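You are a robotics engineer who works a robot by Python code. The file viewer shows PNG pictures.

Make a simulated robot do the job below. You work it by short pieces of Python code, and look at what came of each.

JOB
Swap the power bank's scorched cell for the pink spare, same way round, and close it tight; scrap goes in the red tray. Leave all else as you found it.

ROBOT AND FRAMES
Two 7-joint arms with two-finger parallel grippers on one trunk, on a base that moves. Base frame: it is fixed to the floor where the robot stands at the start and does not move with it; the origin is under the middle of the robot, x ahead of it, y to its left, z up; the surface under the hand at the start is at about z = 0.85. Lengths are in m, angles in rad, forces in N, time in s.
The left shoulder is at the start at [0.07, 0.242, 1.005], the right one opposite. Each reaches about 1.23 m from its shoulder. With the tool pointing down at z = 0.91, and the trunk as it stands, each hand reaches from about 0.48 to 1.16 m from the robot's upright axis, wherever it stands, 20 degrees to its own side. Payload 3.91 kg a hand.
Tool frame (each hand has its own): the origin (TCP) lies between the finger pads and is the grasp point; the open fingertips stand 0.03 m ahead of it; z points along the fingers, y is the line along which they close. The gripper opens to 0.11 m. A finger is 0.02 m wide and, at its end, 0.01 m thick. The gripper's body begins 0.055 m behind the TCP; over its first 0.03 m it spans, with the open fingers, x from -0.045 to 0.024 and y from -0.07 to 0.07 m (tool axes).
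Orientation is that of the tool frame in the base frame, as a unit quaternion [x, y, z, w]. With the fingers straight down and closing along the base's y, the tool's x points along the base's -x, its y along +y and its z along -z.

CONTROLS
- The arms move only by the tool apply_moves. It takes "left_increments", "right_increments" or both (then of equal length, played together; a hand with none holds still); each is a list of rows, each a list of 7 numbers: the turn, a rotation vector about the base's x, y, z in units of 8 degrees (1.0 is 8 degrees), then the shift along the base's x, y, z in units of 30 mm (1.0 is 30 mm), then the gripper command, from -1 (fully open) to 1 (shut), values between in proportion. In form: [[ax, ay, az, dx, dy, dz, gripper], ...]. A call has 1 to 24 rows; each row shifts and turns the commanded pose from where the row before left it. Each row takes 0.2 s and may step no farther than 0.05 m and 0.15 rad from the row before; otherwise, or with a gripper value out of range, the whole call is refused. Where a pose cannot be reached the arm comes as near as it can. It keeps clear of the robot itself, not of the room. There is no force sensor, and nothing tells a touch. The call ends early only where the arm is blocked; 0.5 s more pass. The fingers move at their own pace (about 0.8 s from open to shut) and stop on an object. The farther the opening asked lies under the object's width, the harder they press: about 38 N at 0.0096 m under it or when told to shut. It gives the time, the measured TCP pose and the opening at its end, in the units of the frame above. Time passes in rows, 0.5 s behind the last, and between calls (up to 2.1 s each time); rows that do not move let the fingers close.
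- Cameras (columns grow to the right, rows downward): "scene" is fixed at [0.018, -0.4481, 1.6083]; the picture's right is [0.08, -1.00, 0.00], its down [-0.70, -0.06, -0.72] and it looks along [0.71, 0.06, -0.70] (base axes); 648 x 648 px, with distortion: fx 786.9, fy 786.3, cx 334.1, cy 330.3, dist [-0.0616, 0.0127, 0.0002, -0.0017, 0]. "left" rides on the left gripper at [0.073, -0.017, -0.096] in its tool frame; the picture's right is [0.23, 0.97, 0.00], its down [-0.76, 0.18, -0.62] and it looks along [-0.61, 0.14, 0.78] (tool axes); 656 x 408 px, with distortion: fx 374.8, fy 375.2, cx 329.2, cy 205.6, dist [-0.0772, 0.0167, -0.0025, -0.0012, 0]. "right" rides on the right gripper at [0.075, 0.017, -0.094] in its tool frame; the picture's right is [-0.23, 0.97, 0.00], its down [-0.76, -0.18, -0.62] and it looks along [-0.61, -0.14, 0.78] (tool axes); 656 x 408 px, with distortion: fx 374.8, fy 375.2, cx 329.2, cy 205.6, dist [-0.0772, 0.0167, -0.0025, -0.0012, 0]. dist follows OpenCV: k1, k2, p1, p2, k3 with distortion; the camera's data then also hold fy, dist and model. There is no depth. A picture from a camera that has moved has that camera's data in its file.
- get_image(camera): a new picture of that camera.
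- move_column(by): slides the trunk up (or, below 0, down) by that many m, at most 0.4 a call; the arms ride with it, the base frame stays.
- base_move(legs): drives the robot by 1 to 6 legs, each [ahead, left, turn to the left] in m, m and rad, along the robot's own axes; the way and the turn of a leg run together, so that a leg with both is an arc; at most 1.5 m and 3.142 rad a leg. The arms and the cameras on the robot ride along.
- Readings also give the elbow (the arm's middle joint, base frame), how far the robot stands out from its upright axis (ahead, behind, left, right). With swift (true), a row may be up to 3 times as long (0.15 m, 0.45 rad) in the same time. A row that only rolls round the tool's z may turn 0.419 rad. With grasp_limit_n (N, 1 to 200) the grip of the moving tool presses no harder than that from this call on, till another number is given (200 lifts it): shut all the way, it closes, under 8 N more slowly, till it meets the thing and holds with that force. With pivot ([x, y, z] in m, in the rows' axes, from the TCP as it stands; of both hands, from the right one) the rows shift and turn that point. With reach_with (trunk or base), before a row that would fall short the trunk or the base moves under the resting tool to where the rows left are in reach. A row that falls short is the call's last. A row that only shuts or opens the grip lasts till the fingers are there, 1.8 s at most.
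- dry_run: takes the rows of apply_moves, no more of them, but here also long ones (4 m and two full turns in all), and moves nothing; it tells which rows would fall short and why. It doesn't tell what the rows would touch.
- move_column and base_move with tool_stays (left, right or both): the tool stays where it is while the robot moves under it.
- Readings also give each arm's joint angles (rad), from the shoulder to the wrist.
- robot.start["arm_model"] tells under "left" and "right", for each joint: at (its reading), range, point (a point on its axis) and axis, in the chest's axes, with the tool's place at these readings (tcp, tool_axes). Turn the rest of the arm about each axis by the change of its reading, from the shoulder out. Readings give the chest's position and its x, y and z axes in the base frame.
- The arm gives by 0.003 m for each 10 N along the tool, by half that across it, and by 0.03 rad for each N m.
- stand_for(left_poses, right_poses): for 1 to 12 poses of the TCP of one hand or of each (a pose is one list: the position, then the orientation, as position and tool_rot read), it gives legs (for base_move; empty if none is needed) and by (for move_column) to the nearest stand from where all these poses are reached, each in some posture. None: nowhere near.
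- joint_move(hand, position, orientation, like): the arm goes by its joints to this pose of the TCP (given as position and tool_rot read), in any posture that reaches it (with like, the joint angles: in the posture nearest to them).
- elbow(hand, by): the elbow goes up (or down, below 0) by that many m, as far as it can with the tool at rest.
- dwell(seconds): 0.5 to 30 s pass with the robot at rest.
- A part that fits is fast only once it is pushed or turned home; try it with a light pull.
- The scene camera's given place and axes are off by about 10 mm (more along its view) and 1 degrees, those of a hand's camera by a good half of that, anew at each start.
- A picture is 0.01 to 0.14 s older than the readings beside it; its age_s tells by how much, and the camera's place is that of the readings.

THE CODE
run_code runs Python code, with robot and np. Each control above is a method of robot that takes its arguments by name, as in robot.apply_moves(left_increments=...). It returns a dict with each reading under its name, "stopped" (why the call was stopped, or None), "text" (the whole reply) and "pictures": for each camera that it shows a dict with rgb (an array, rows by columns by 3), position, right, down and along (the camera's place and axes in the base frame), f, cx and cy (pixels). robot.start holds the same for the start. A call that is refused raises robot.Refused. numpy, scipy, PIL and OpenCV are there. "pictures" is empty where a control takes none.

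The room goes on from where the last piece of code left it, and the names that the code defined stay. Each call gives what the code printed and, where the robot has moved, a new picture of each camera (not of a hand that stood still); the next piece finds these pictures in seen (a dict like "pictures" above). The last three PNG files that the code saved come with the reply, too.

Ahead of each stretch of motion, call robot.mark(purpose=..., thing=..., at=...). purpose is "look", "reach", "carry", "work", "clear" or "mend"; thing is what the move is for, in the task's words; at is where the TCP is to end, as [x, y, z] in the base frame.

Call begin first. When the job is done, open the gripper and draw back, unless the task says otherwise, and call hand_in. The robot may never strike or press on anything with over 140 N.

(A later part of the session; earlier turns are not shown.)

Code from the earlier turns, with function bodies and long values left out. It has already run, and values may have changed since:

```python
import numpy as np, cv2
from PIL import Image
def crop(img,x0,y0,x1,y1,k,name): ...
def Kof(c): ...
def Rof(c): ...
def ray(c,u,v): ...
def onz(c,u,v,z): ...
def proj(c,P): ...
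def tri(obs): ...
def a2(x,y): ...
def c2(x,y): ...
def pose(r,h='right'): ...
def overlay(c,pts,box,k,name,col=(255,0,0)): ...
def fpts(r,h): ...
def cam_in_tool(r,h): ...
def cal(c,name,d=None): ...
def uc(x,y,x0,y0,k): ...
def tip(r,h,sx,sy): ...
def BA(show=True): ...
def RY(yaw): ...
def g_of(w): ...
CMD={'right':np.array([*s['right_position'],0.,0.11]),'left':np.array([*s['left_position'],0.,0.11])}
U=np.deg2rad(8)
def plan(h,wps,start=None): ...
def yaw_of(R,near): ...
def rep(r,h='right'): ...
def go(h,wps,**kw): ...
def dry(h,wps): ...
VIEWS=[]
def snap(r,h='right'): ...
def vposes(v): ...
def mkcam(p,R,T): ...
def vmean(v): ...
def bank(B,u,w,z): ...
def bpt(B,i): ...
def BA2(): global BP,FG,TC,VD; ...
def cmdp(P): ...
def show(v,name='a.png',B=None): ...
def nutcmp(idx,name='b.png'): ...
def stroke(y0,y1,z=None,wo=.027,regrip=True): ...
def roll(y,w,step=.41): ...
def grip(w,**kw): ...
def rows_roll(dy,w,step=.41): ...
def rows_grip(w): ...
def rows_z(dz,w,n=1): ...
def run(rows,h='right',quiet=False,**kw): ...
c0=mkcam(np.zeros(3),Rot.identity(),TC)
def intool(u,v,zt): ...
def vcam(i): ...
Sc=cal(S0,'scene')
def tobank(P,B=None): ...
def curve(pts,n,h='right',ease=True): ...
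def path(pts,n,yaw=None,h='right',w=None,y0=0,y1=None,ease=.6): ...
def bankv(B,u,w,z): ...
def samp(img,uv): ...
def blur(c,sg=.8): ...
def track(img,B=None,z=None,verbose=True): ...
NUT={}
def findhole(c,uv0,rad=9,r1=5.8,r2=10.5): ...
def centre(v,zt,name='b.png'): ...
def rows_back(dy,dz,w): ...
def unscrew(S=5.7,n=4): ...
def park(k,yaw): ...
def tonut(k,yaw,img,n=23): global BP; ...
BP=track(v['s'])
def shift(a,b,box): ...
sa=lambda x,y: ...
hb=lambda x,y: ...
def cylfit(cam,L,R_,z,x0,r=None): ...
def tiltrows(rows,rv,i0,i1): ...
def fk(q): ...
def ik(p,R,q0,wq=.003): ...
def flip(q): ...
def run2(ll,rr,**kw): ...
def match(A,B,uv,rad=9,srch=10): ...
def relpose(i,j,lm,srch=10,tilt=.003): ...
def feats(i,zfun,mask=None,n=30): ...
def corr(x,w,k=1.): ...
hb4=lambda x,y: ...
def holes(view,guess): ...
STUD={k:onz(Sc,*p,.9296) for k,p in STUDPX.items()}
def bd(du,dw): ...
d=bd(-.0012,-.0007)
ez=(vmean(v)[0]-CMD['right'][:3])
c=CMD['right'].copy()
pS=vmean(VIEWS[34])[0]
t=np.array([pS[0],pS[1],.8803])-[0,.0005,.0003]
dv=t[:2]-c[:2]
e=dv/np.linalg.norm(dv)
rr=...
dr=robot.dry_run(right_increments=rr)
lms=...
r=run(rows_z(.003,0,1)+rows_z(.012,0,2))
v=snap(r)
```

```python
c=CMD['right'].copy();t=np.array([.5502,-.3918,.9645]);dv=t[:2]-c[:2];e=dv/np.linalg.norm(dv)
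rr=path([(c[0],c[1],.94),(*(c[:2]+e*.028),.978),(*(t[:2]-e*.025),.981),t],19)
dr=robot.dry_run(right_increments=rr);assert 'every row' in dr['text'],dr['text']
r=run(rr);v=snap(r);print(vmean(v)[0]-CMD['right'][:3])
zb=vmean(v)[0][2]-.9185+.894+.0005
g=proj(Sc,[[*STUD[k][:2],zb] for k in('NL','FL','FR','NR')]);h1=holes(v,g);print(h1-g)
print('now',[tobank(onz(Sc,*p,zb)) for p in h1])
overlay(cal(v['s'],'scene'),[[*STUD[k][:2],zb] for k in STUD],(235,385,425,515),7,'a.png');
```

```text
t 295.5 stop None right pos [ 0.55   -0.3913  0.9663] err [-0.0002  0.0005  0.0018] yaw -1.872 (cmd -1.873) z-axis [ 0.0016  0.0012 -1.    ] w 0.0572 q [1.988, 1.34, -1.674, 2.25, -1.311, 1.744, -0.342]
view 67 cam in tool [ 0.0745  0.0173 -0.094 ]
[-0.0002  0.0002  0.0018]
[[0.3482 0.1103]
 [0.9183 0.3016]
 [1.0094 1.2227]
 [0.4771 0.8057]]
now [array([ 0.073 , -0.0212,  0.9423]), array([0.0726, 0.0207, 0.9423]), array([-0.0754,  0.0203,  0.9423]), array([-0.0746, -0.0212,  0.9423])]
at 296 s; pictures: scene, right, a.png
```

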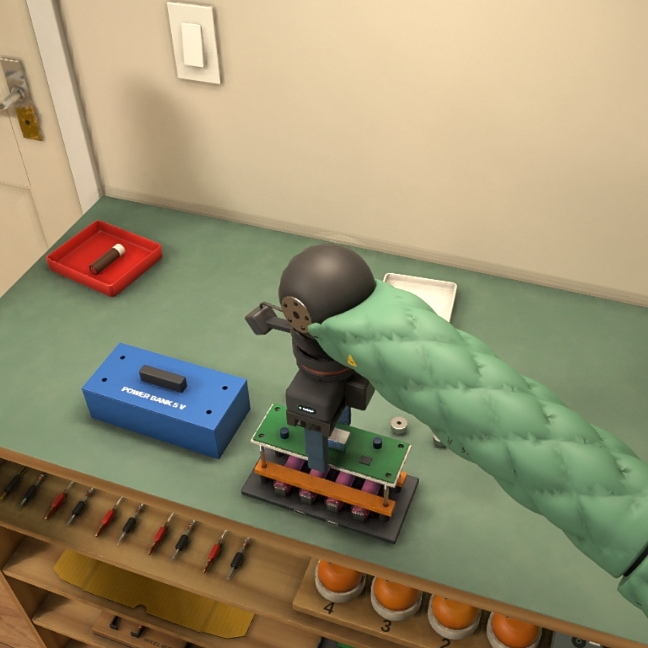

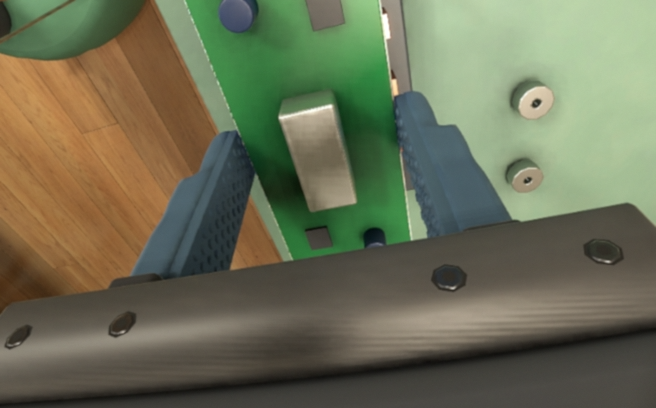

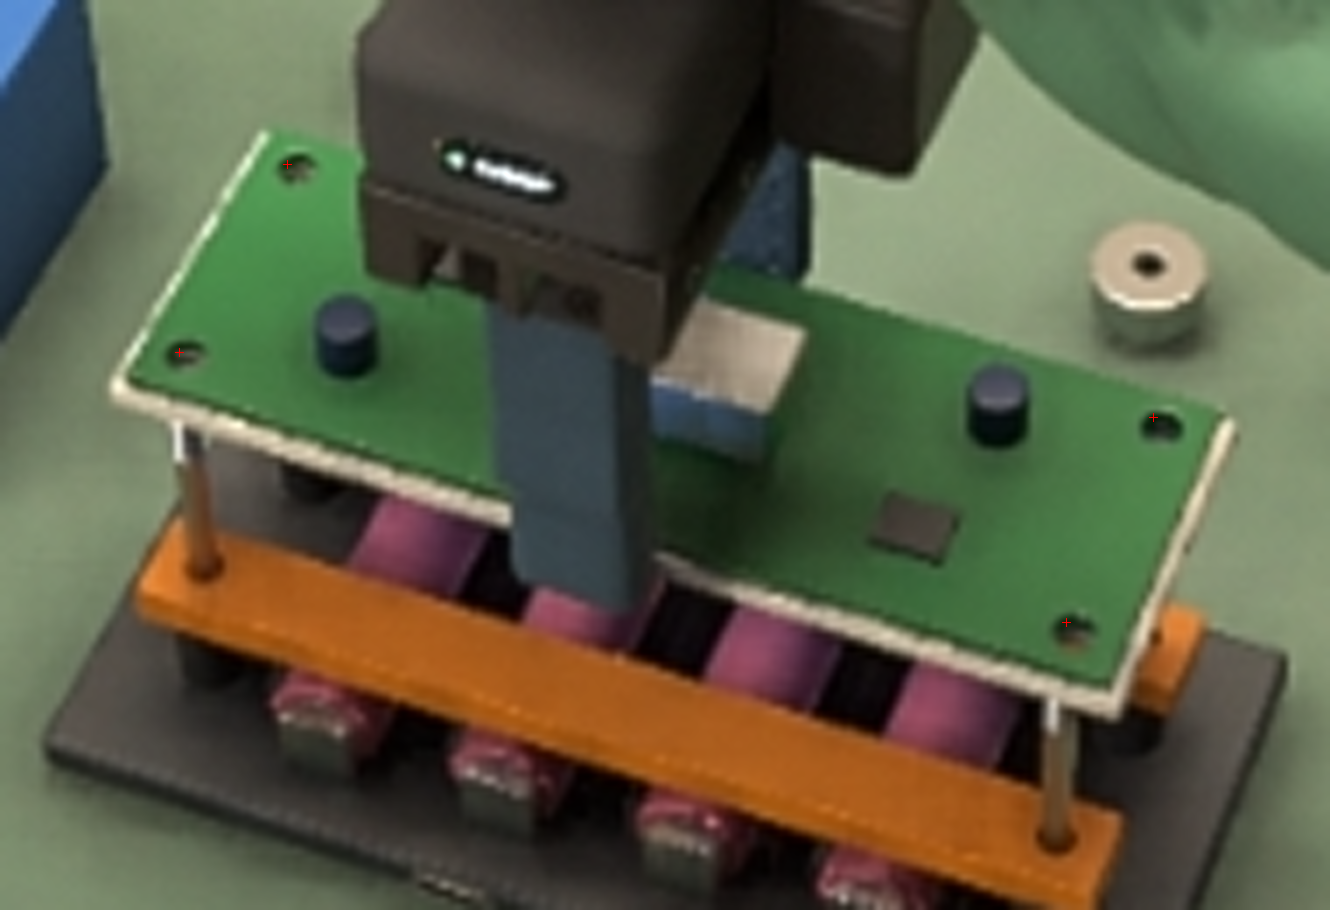

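```python
d=bd(.0011,.0001)
r=run([[0,0,0,d[0]/.03,d[1]/.03,0,1],[0,0,0,0,0,-.001/.03,1]]+rows_z(-.009,0,4));v=snap(r);print(vmean(v)[0]-CMD['right'][:3])
crop(v['s']['rgb'],235,385,425,515,7,'a.png')
x=relpose(67,len(VIEWS)-1,lms,tilt=.01)
```

```text
t 297.0 stop None right pos [ 0.5505 -0.39    0.9547] err [-0.0001  0.0008  0.0002] yaw -1.870 (cmd -1.873) z-axis [ 0.0016  0.0012 -1.    ] w 0.0572 q [1.972, 1.339, -1.677, 2.255, -1.326, 1.728, -0.339]
view 68 cam in tool [ 0.0748  0.0172 -0.0934]
[-0.0002  0.0007 -0.0001]
12 marks; rel [-0.0001  0.      0.0003  0.0008 -0.001  -0.0001] res 0.18
at 297 s; pictures: scene, right, a.png
```

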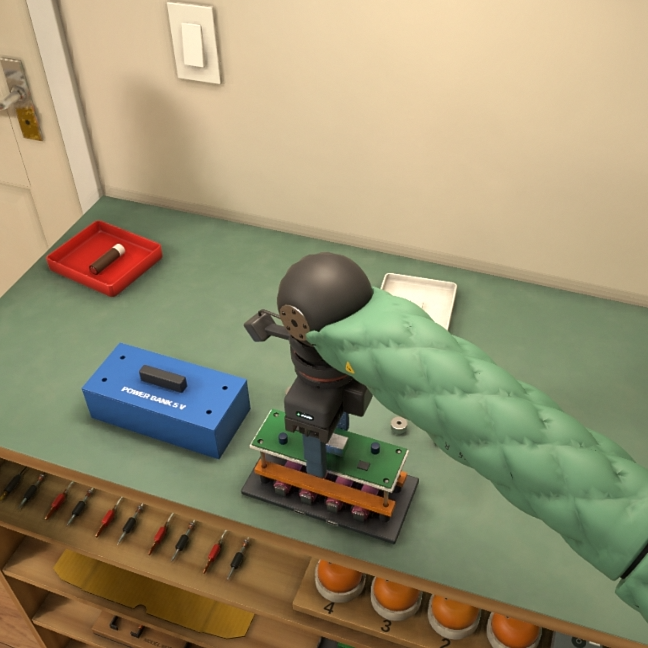

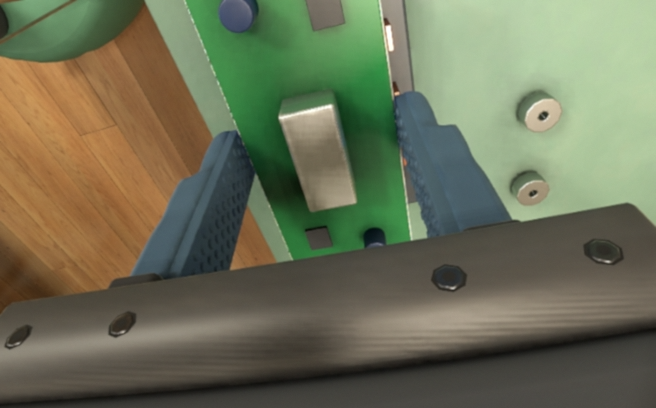

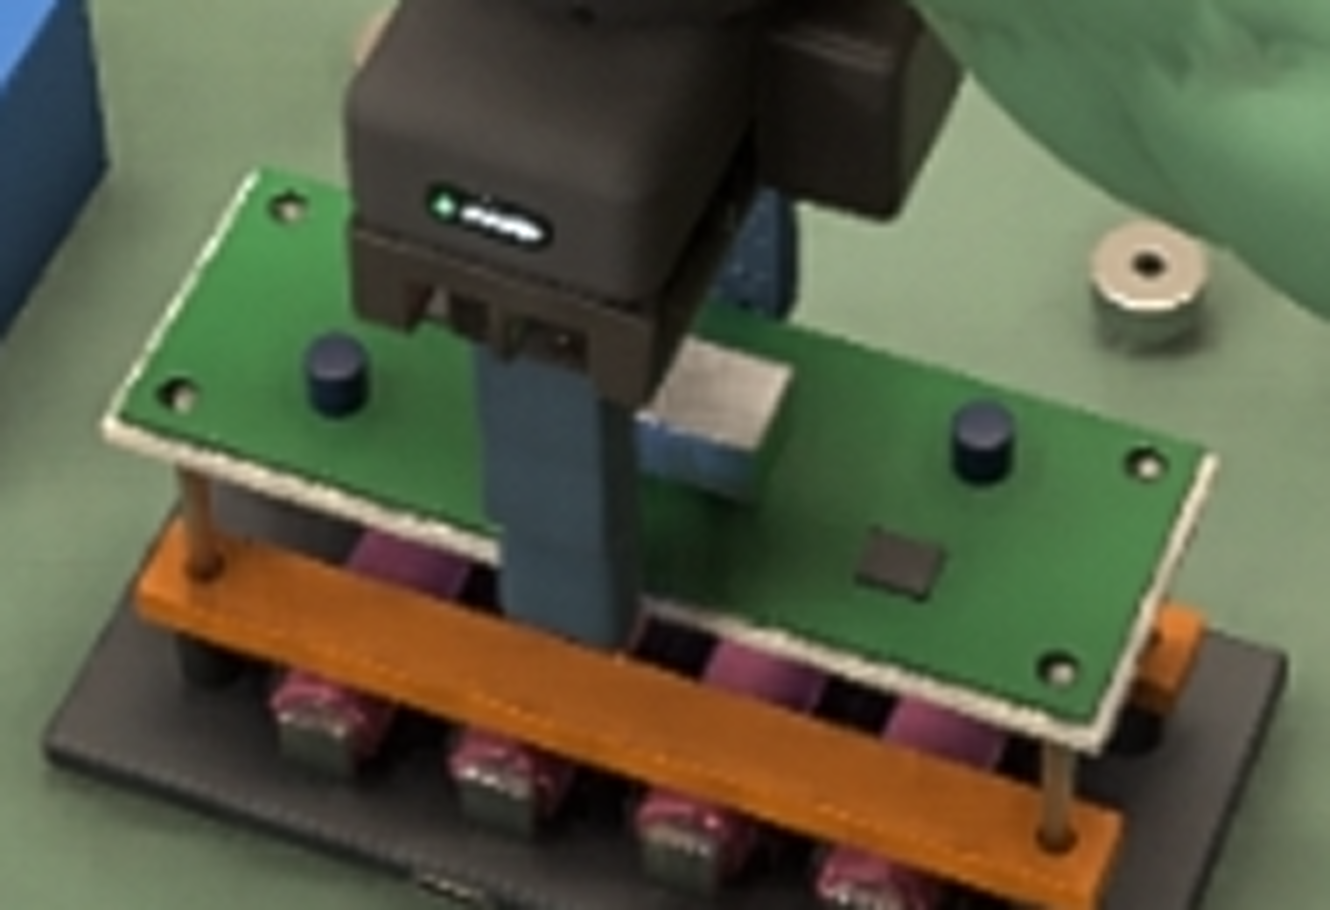

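```python
r=run(rows_z(-.006,0,2)+rows_z(-.025,0,4)+rows_z(-.0065,0,3));v=snap(r);print(vmean(v)[0]-CMD['right'][:3]);SW=CMD['right'].copy()
a=cv2.resize(v['s']['rgb'][405:545,235:425],None,fx=5,fy=5,interpolation=cv2.INTER_CUBIC);b=cv2.resize(VIEWS[32]['s']['rgb'][405:545,235:425],None,fx=5,fy=5,interpolation=cv2.INTER_CUBIC)
Image.fromarray(np.hstack([a,b])).save('a.png')
```

```text
t 299.1 stop None right pos [ 0.5512 -0.39    0.9186] err [0.0006 0.0008 0.0016] yaw -1.870 (cmd -1.873) z-axis [ 0.0016  0.0012 -1.    ] w 0.0572 q [1.916, 1.354, -1.696, 2.272, -1.384, 1.681, -0.347]
view 69 cam in tool [ 0.0735  0.0183 -0.0941]
[ 0.0009 -0.0001  0.0016]
at 299 s; pictures: scene, right, a.png
```

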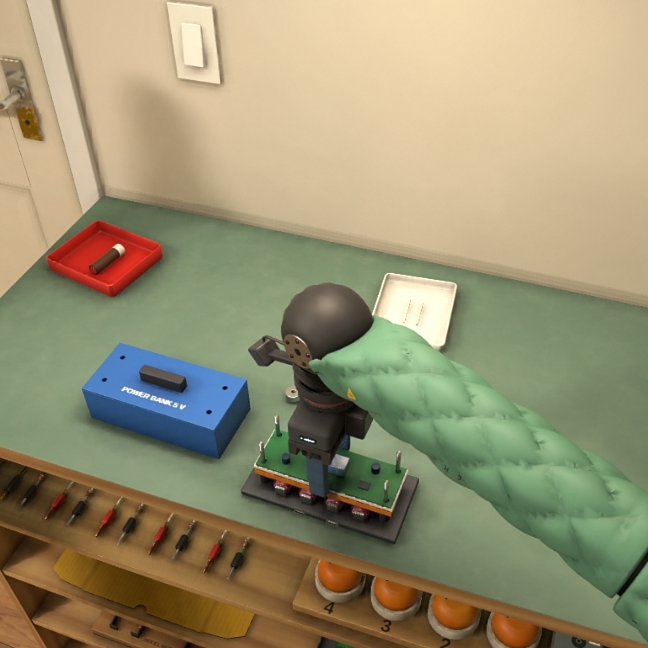

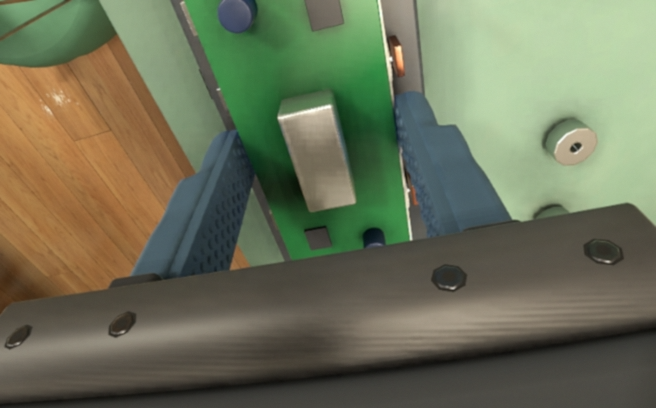

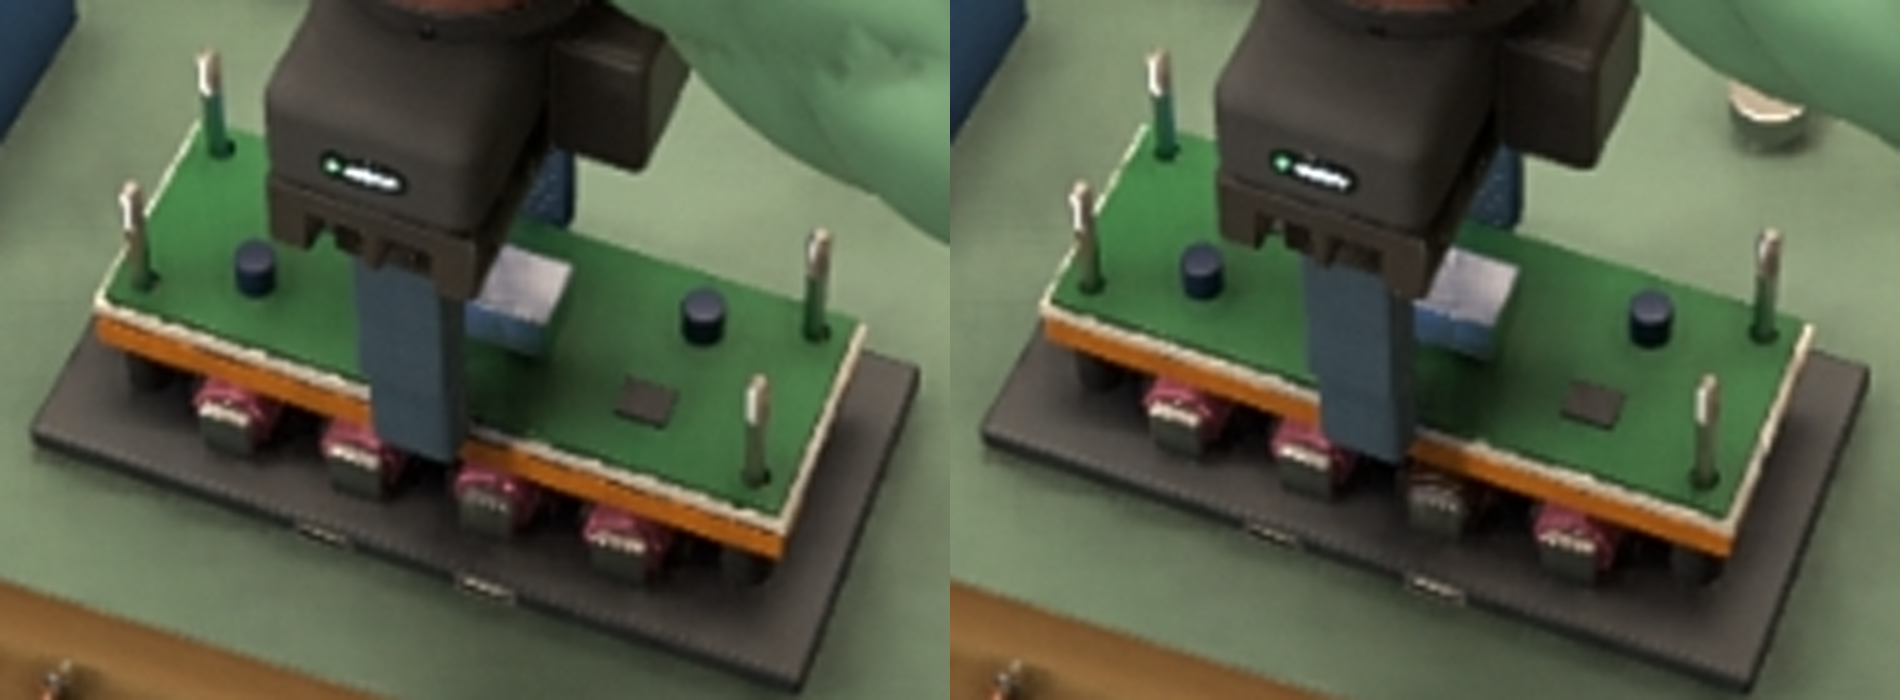

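```python
c=CMD['right'].copy()
robot.mark(purpose="clear",thing="white sheet with the circuit board",at=[float(c[0]),float(c[1]),.96])
r=run(rows_grip(.068),quiet=True)
pC=(vmean(VIEWS[28])[0]+vmean(VIEWS[29])[0])/2;print(pC);t=np.array([pC[0],pC[1],.9382])-[0,.0006,.0002];dv=t[:2]-c[:2];e=dv/np.linalg.norm(dv)
robot.mark(purpose="reach",thing="handle of the power bank's cover",at=[float(x) for x in t])
rr=path([(c[0],c[1],.955),(*(c[:2]+e*.04),.98),(*(t[:2]-e*.04),.982),(t[0],t[1],.962),t],16,w=[(.25,.068),(.7,.03),(1,.03)],yaw=-1.871)
dr=robot.dry_run(right_increments=rr);assert 'every row' in dr['text'],dr['text']
r=run(rr);v=snap(r);print(vmean(v)[0]-CMD['right'][:3])
crop(v['s']['rgb'],225,385,435,555,6,'a.png')
lmc=[(281,72,.922),(316,55,.91),(208,36,.9055),(224,33,.9055),(217,55,.9055),(222,78,.9055),(236,74,.9055),(228,100,.9055),(243,96,.9055),(236,125,.9055),(250,121,.9055)]
x=relpose(29,len(VIEWS)-1,lmc,tilt=.001)
```

```text
[ 0.6536 -0.1764  0.9393]
t 304.0 stop None right pos [ 0.6538 -0.1774  0.9381] err [ 0.0002 -0.0004  0.0001] yaw -1.870 (cmd -1.871) z-axis [ 0.  0. -1.] w 0.03 q [1.897, 0.862, -1.693, 2.079, -1.332, 1.578, -0.066]
view 70 cam in tool [ 0.0766  0.0198 -0.0939]
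[ 0.0017 -0.0001  0.0001]
11 marks; rel [ 0.0006 -0.0011  0.0002 -0.0003 -0.     -0.0022] res 0.31
at 304 s; pictures: scene, right, a.png
```

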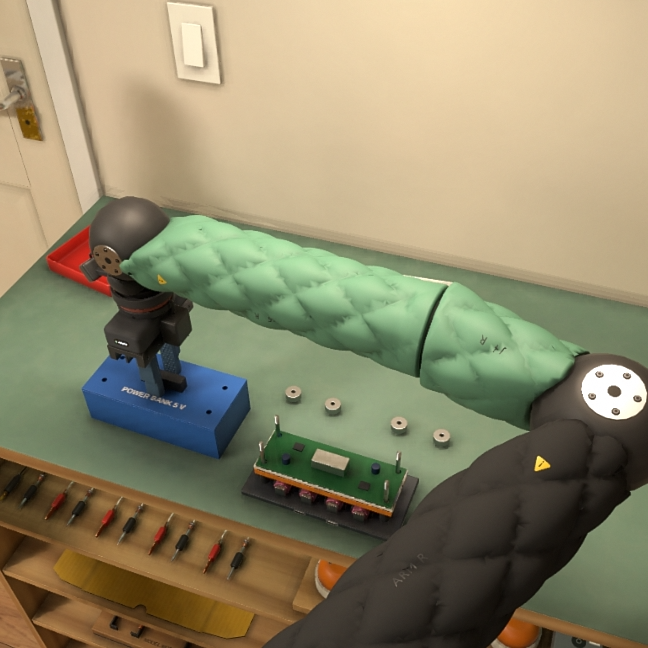

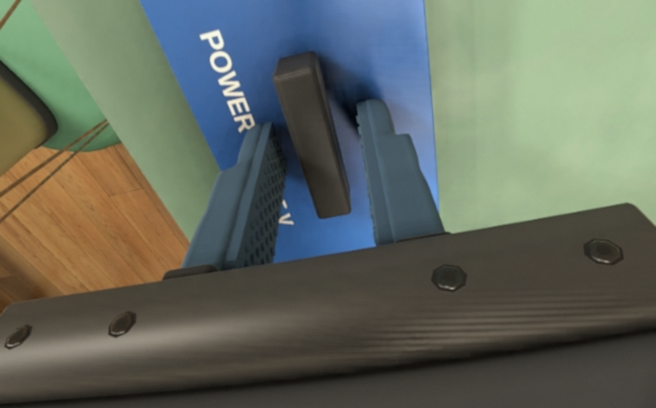

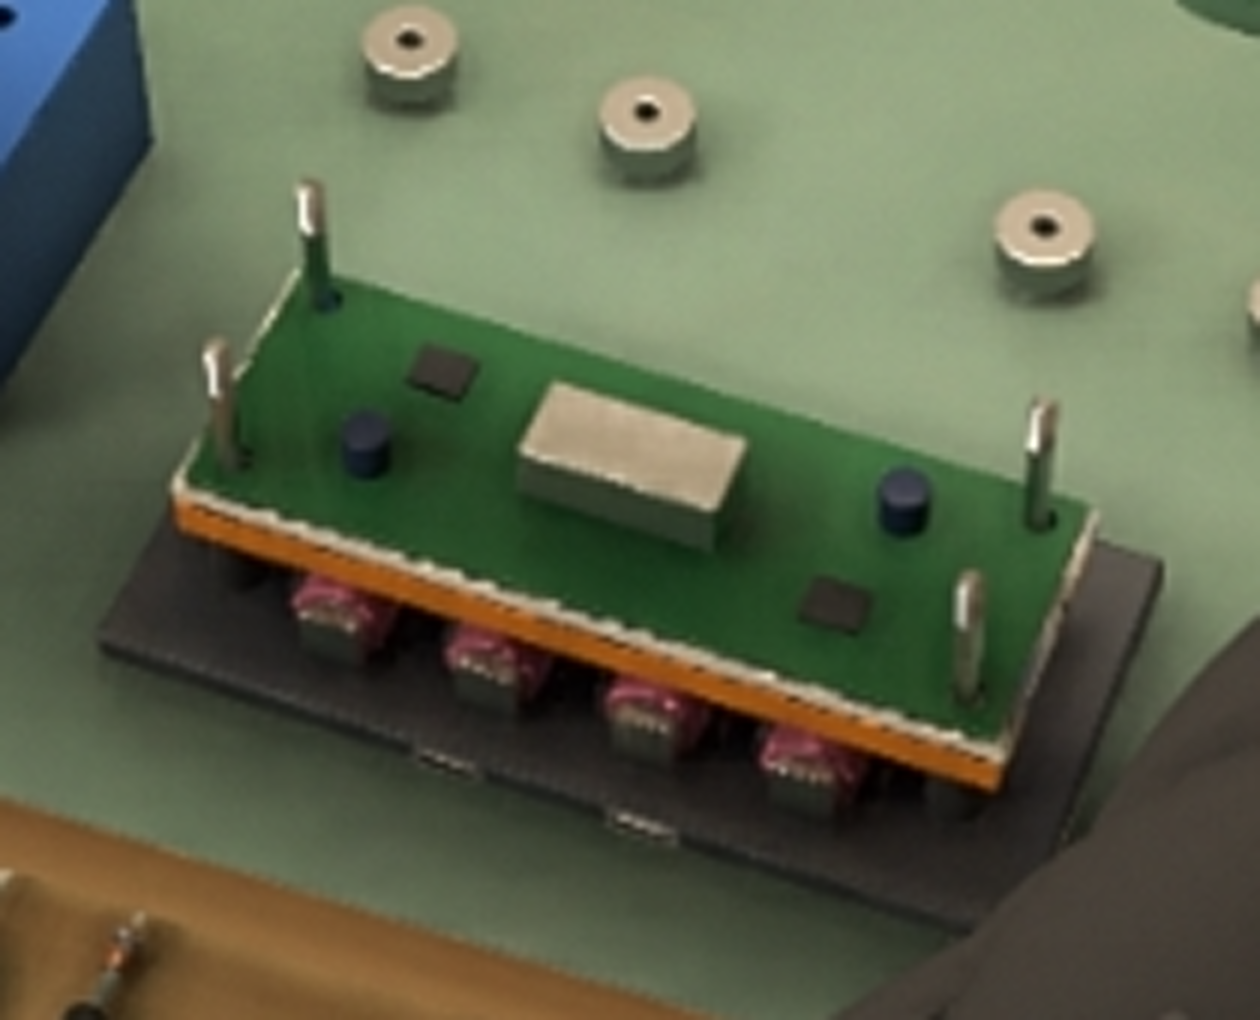

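```python
r=run([[0,0,.002/U,-.0006/.03,.0011/.03,0,g_of(.022)]]+rows_grip(0),grasp_limit_n=200,quiet=True);rep(r)
c=CMD['right'].copy();t=np.array([.5505,-.3912,.9712]);dv=t[:2]-c[:2];e=dv/np.linalg.norm(dv)
robot.mark(purpose="carry",thing="power bank's cover onto the studs",at=[float(t[0]),float(t[1]),.949])
rr=path([(c[0],c[1],1.0),(*(c[:2]+e*.04),1.043),(*(t[:2]-e*.02),1.046),(t[0],t[1],1.028)],16)
dr=robot.dry_run(right_increments=rr+rows_z(-.057,0,7));assert 'every row' in dr['text'],dr['text']
r=run(rr+rows_z(t[2]-1.028,0,7));v=snap(r);print(vmean(v)[0]-CMD['right'][:3])
h0=holes(VIEWS[27],[uc(*p,225,365,5) for p in[(173,355),(252,221),(868,403),(806,550)]]);h1=holes(v,h0);print(h1-h0)
print('ref',[tobank(onz(Sc,*p,.9386)) for p in h0]);print('now',[tobank(onz(Sc,*p,.9386)) for p in h1])
overlay(cal(v['s'],'scene'),[[*STUD[k][:2],.9386] for k in STUD],(225,375,435,555),6,'a.png');
x=relpose(27,len(VIEWS)-1,[(527,103,.863),(521,178,.863),(510,95,.855),(503,172,.855),(545,105,.863),(535,182,.863)],tilt=.001)
```

```text
t 304.7 stop None right pos [ 0.6538 -0.1769  0.9377] err [ 0.0008 -0.001  -0.0003] yaw -1.872 (cmd -1.869) z-axis [-0.004  0.002 -1.   ] w 0.0131 q [1.895, 0.862, -1.691, 2.079, -1.332, 1.578, -0.066]
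t 310.3 stop None right pos [ 0.5503 -0.391   0.9714] err [-0.0002  0.0002  0.0002] yaw -1.872 (cmd -1.869) z-axis [-0.004  0.002 -1.   ] w 0.0131 q [1.979, 1.333, -1.655, 2.244, -1.304, 1.754, -0.34]
view 71 cam in tool [ 0.0747  0.0174 -0.0931]
[-0.0001 -0.0001 -0.0002]
[[ 0.1633  0.2591]
 [ 0.1998  0.3264]
 [ 0.1628  0.686 ]
 [-0.1694  0.5617]]
ref [array([ 0.0754, -0.02  ,  0.9386]), array([0.0754, 0.0221, 0.9386]), array([-0.0723,  0.0224,  0.9386]), array([-0.0725, -0.0198,  0.9386])]
now [array([ 0.0751, -0.0203,  0.9386]), array([0.075 , 0.0218, 0.9386]), array([-0.0727,  0.0216,  0.9386]), array([-0.0726, -0.0206,  0.9386])]
6 marks; rel [-0.0013 -0.0014  0.0001 -0.0001  0.      0.0008] res 0.37
at 310 s; pictures: scene, right, a.png
```

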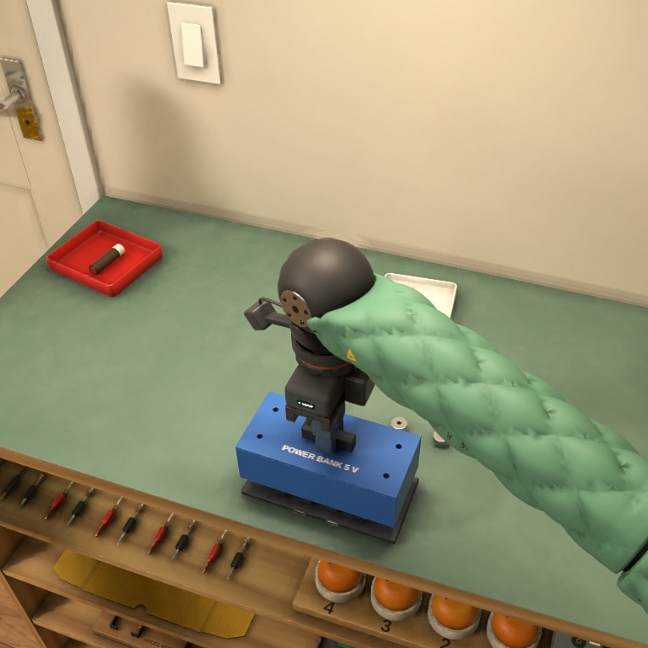

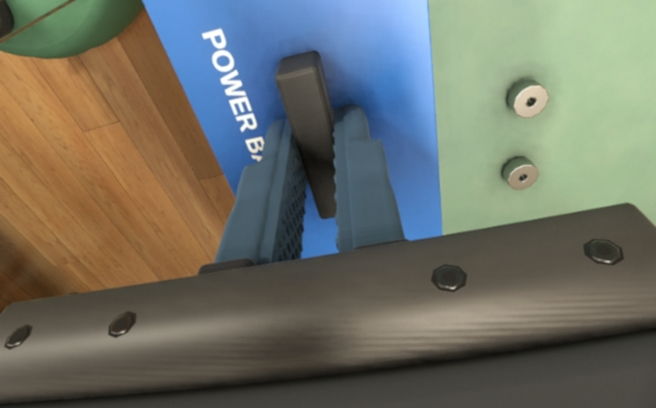

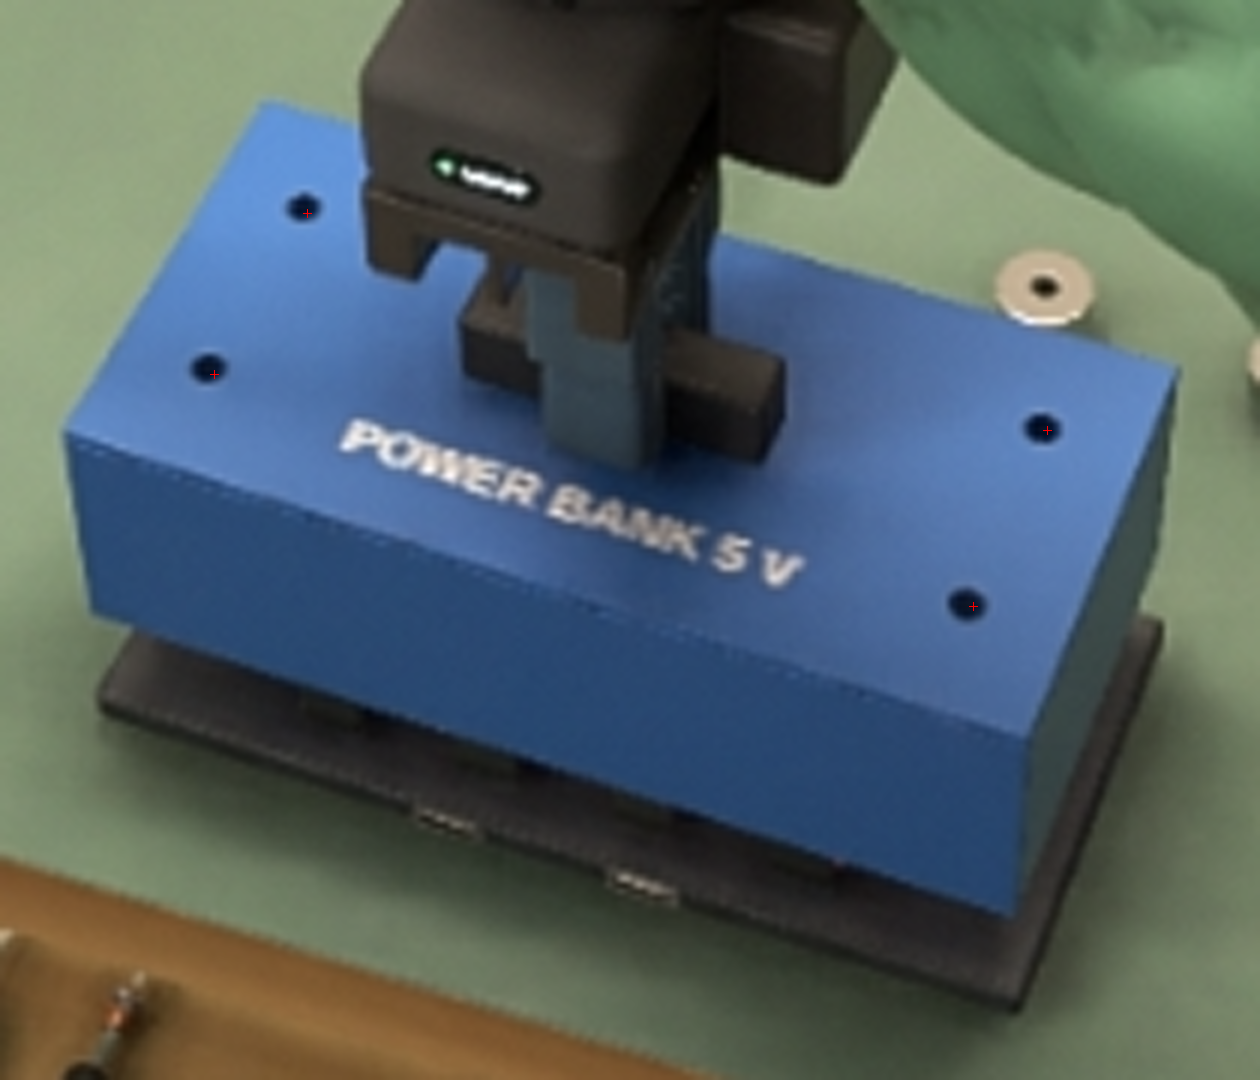

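```python
d=bd(-.0011,-.0004)
r=run([[0,0,0,d[0]/.03,d[1]/.03,-.001/.03,1]]+rows_z(-.011,0,4));v=snap(r);ez=vmean(v)[0]-CMD['right'][:3];print(ez)
crop(v['s']['rgb'],225,375,435,555,5,'a.png');assert ez[2]<.002
r=run(rows_z(-.0125,0,4));v=snap(r);print(vmean(v)[0]-CMD['right'][:3])
a=cv2.resize(v['s']['rgb'][390:550,230:430],None,fx=4.5,fy=4.5,interpolation=cv2.INTER_CUBIC);b=cv2.resize(VIEWS[26]['s']['rgb'][390:550,230:430],None,fx=4.5,fy=4.5,interpolation=cv2.INTER_CUBIC)
Image.fromarray(np.hstack([a,b])).save('b.png')
```

```text
t 311.6 stop None right pos [ 0.5495 -0.3914  0.9602] err [-0.0003  0.0007  0.001 ] yaw -1.872 (cmd -1.869) z-axis [-0.004  0.002 -1.   ] w 0.0131 q [1.962, 1.342, -1.658, 2.253, -1.321, 1.74, -0.344]
view 72 cam in tool [ 0.0748  0.0176 -0.0937]
[0.     0.0004 0.0009]
t 312.7 stop None right pos [ 0.5504 -0.392   0.9498] err [0.0006 0.0001 0.0031] yaw -1.867 (cmd -1.869) z-axis [-0.0004 -0.0028 -1.    ] w 0.0131 q [1.946, 1.349, -1.663, 2.26, -1.34, 1.726, -0.347]
view 73 cam in tool [ 0.0743  0.0168 -0.0941]
[ 0.0004 -0.0002  0.0031]
at 313 s; pictures: scene, right, a.png, b.png
```

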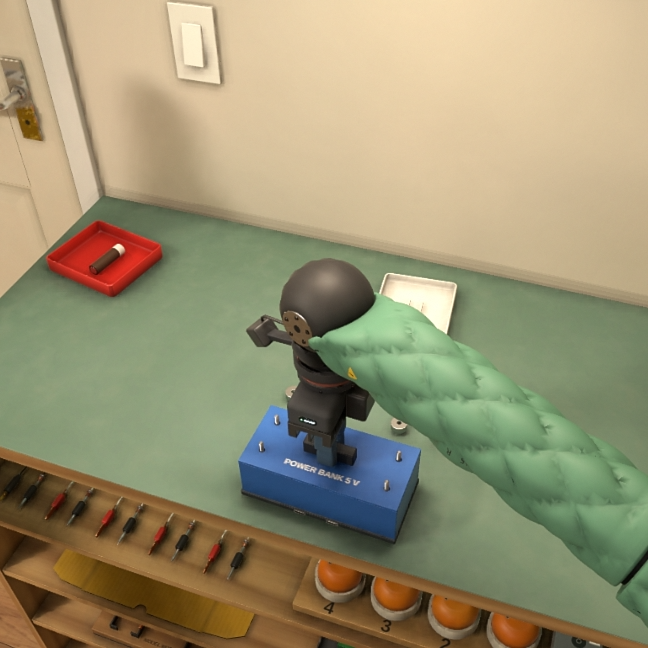

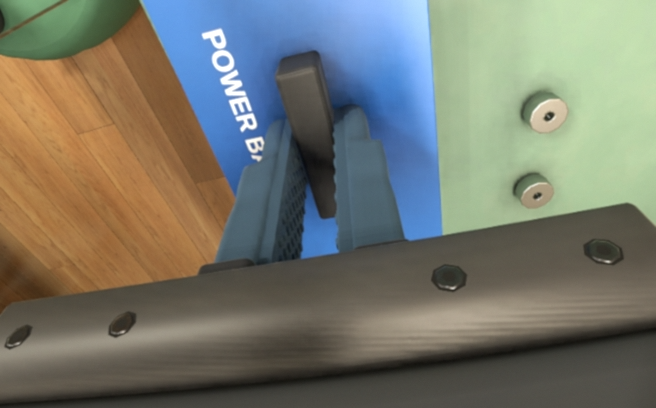

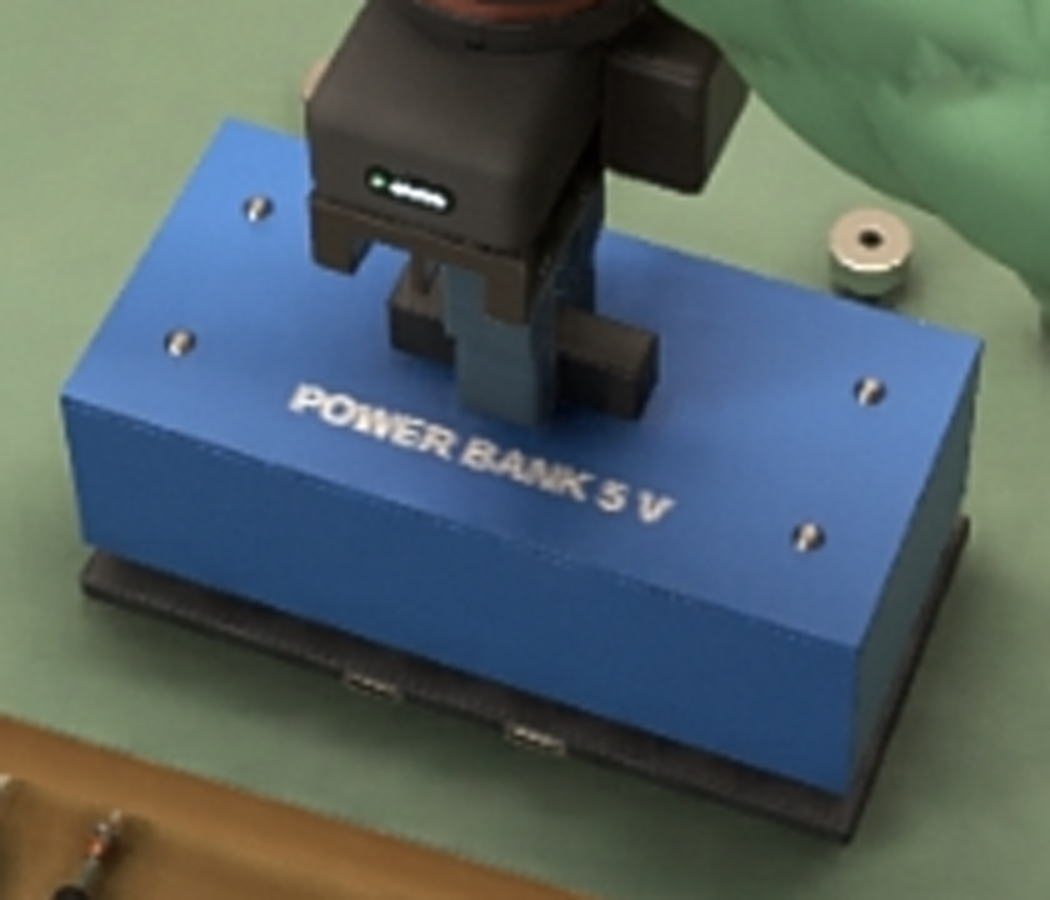

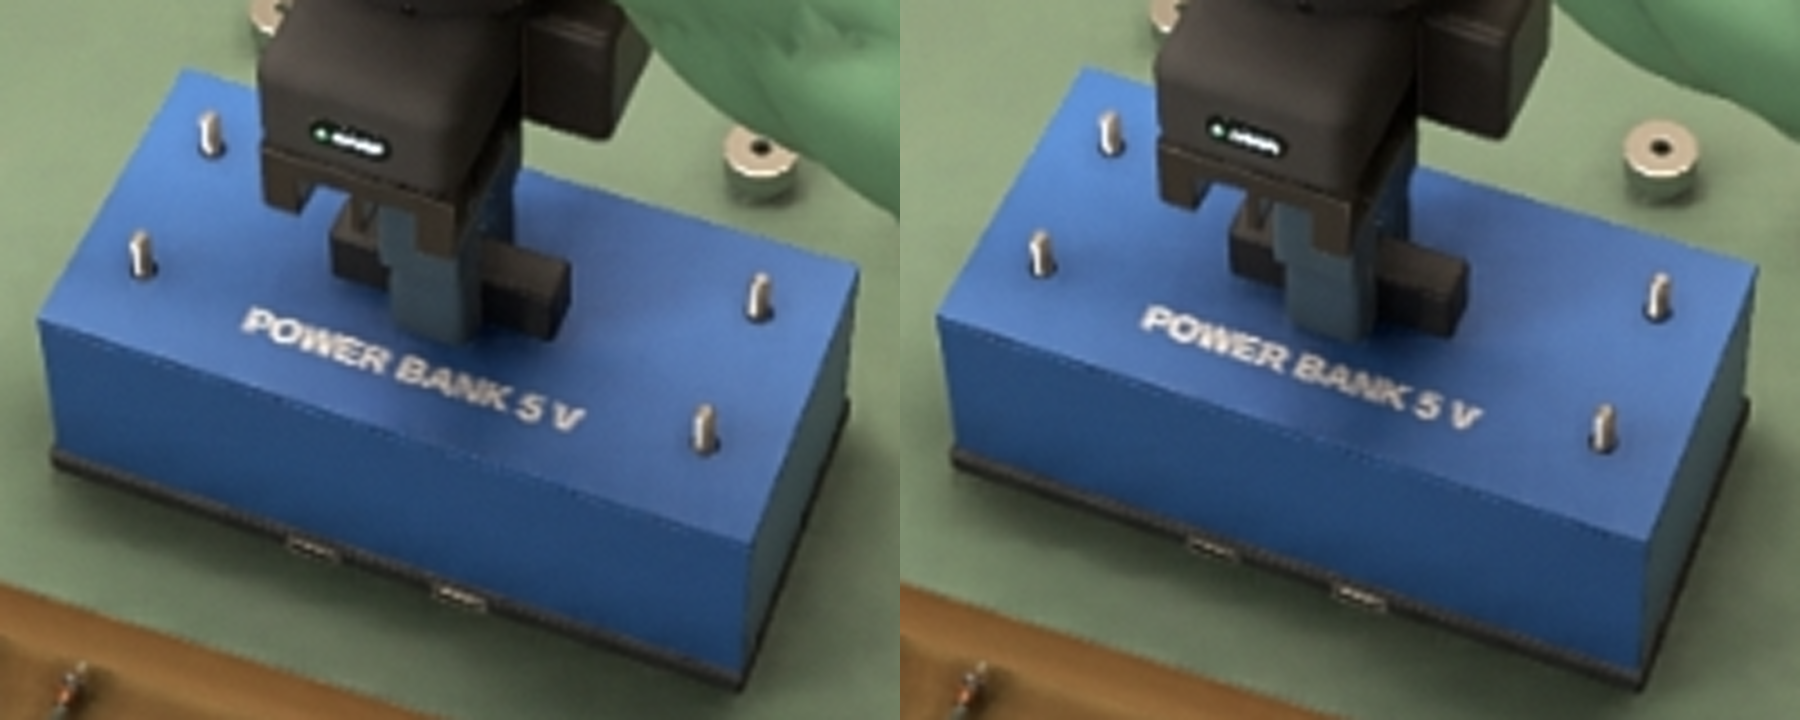

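```python
OFF=np.array([0.,.0004,.0002])
BP.update(x=.5507,y=-.3907,th=-.2955)
for k in STUD: print(k,STUD[k]-bpt(BP,'n'+k))
def fetch(k,yaw,n,w0=.032,lift=.975):
    c=CMD['right'].copy();t=cmdp([*NUT[k][:2],.8833]);dv=t[:2]-c[:2];e=dv/np.linalg.norm(dv)
    robot.mark(purpose="reach",thing=k+" thumb nut on the table",at=[float(x) for x in t])
    rr=path([(c[0],c[1],lift),(*(c[:2]+e*.02),.985),(*(t[:2]-e*.022),.975),(t[0],t[1],.93),t],n,yaw=yaw,y0=2,y1=n-1,w=[(.25,w0),(.5,.032),(1,.032)])
    dr=robot.dry_run(right_increments=rr);assert 'every row' in dr['text'],dr['text']
    r=run(rr);v=snap(r);return centre(v,.0203)
c=CMD['right'].copy()
robot.mark(purpose="clear",thing="power bank's cover",at=[float(c[0]),float(c[1]),.975])
r=run(rows_grip(.032),quiet=True)
d=fetch('NR',-.85,15)
```

```text
NL [-0.0004 -0.0002  0.0001]
FL [-0.0001  0.      0.0001]
FR [ 0.0004 -0.0001  0.0001]
NR [0.0003 0.0001 0.0001]
t 316.9 stop None right pos [ 0.6312 -0.5233  0.8824] err [-0.0003 -0.0003 -0.0007] yaw -0.847 (cmd -0.850) z-axis [-0.002   0.0053 -1.    ] w 0.0322 q [1.836, 1.408, -1.714, 2.005, -1.484, 1.656, -1.696]
view 74 cam in tool [ 0.0746  0.0183 -0.0938]
hole (np.float64(320.02031522590374), np.float64(145.91311087057795)) score 0.63 in tool [0.001  0.0004 0.0203] base shift [-0.0003  0.001   0.    ]
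at 317 s; pictures: scene, right, b.png
```

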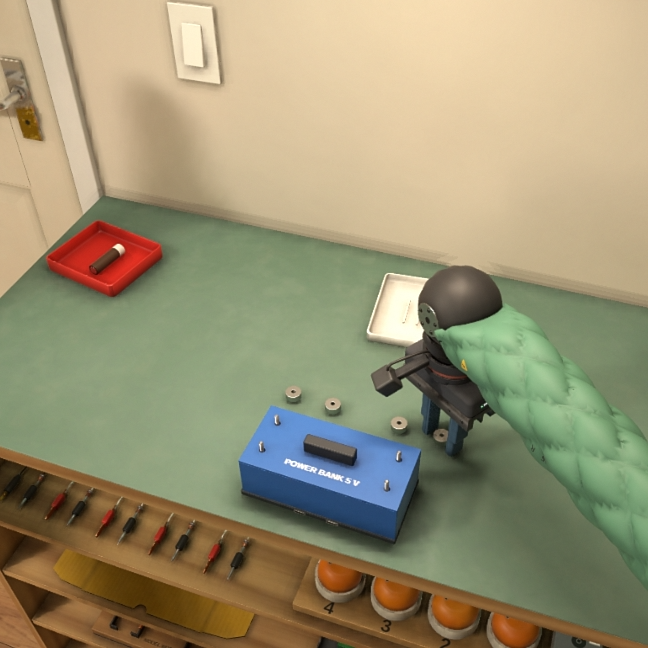

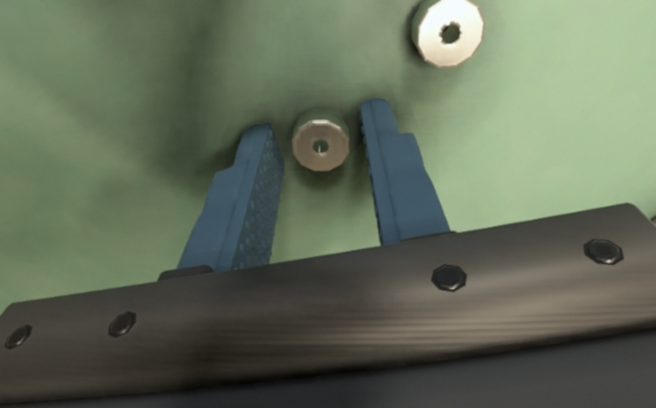

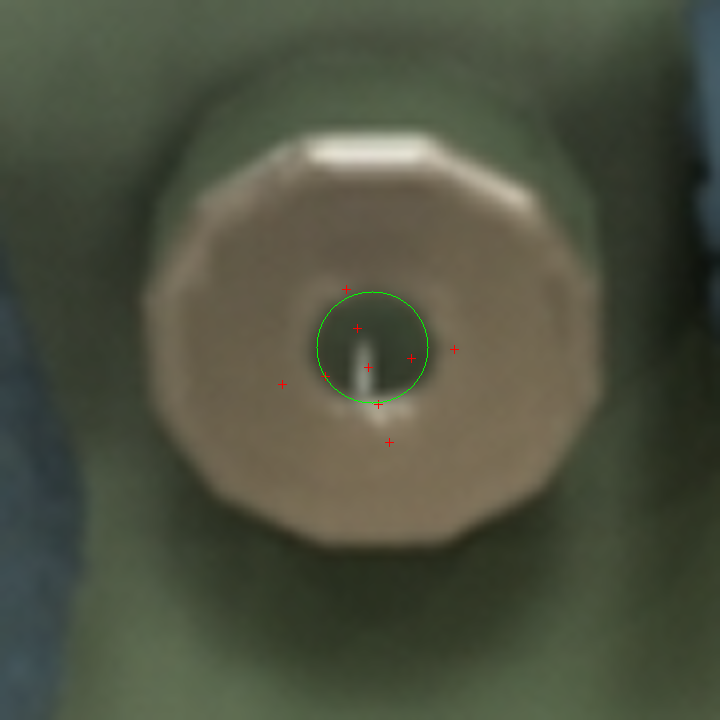

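```python
def bring(k,d,yaw,n):
    r=run([[0,0,0,d[0]/.03,d[1]/.03,0,g_of(.026)]]+rows_grip(0),grasp_limit_n=200,quiet=True);assert .017<r['right_width']<.021,r['right_width']
    c=CMD['right'].copy();t=cmdp([*bpt(BP,'n'+k)[:2],.997]);dv=t[:2]-c[:2];e=dv/np.linalg.norm(dv)
    robot.mark(purpose="carry",thing=k+" thumb nut onto its stud",at=[float(t[0]),float(t[1]),.952])
    rr=path([(c[0],c[1],.93),(*(c[:2]+e*.03),.985),t],n,yaw=yaw,y0=1)
    dr=robot.dry_run(right_increments=rr);assert 'every row' in dr['text'],dr['text']
    r=run(rr);v=snap(r);dn=centre(v,.0203)
    zt=vmean(v)[0][2]-.9296;print('stud z in tool',zt)
    uv0=proj(c0,[0,0,zt])[0];x0,y0=int(uv0[0])-30,int(uv0[1])-35
    overlay(c0|{'rgb':v['c']['rgb']},[[x*.001,0,zt] for x in(-4,-2,0,2,4)]+[[0,y*.001,zt] for y in(-4,-2,2,4)],(x0,y0,x0+60,y0+60),14,'a.png');print('crop',x0,y0)
    return dn,zt,(x0,y0)
dn,zt,o=bring('NR',d,.4,13)
```

```text
t 320.7 stop None right pos [ 0.5076 -0.4554  0.9982] err [-0.0016  0.0002  0.0014] yaw 0.403 (cmd 0.400) z-axis [-0.002  -0.0004 -1.    ] w 0.0186 q [1.951, 1.477, -1.534, 2.258, -1.279, 1.862, -2.721]
view 75 cam in tool [ 0.074   0.0181 -0.0931]
hole (np.float64(319.77031522590374), np.float64(147.16311087057795)) score 0.96 in tool [0.0005 0.0002 0.0203] base shift [-0.0005  0.      0.    ]
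stud z in tool 0.06821146546525081
crop 291 61
at 321 s; pictures: scene, right, b.png, a.png
```

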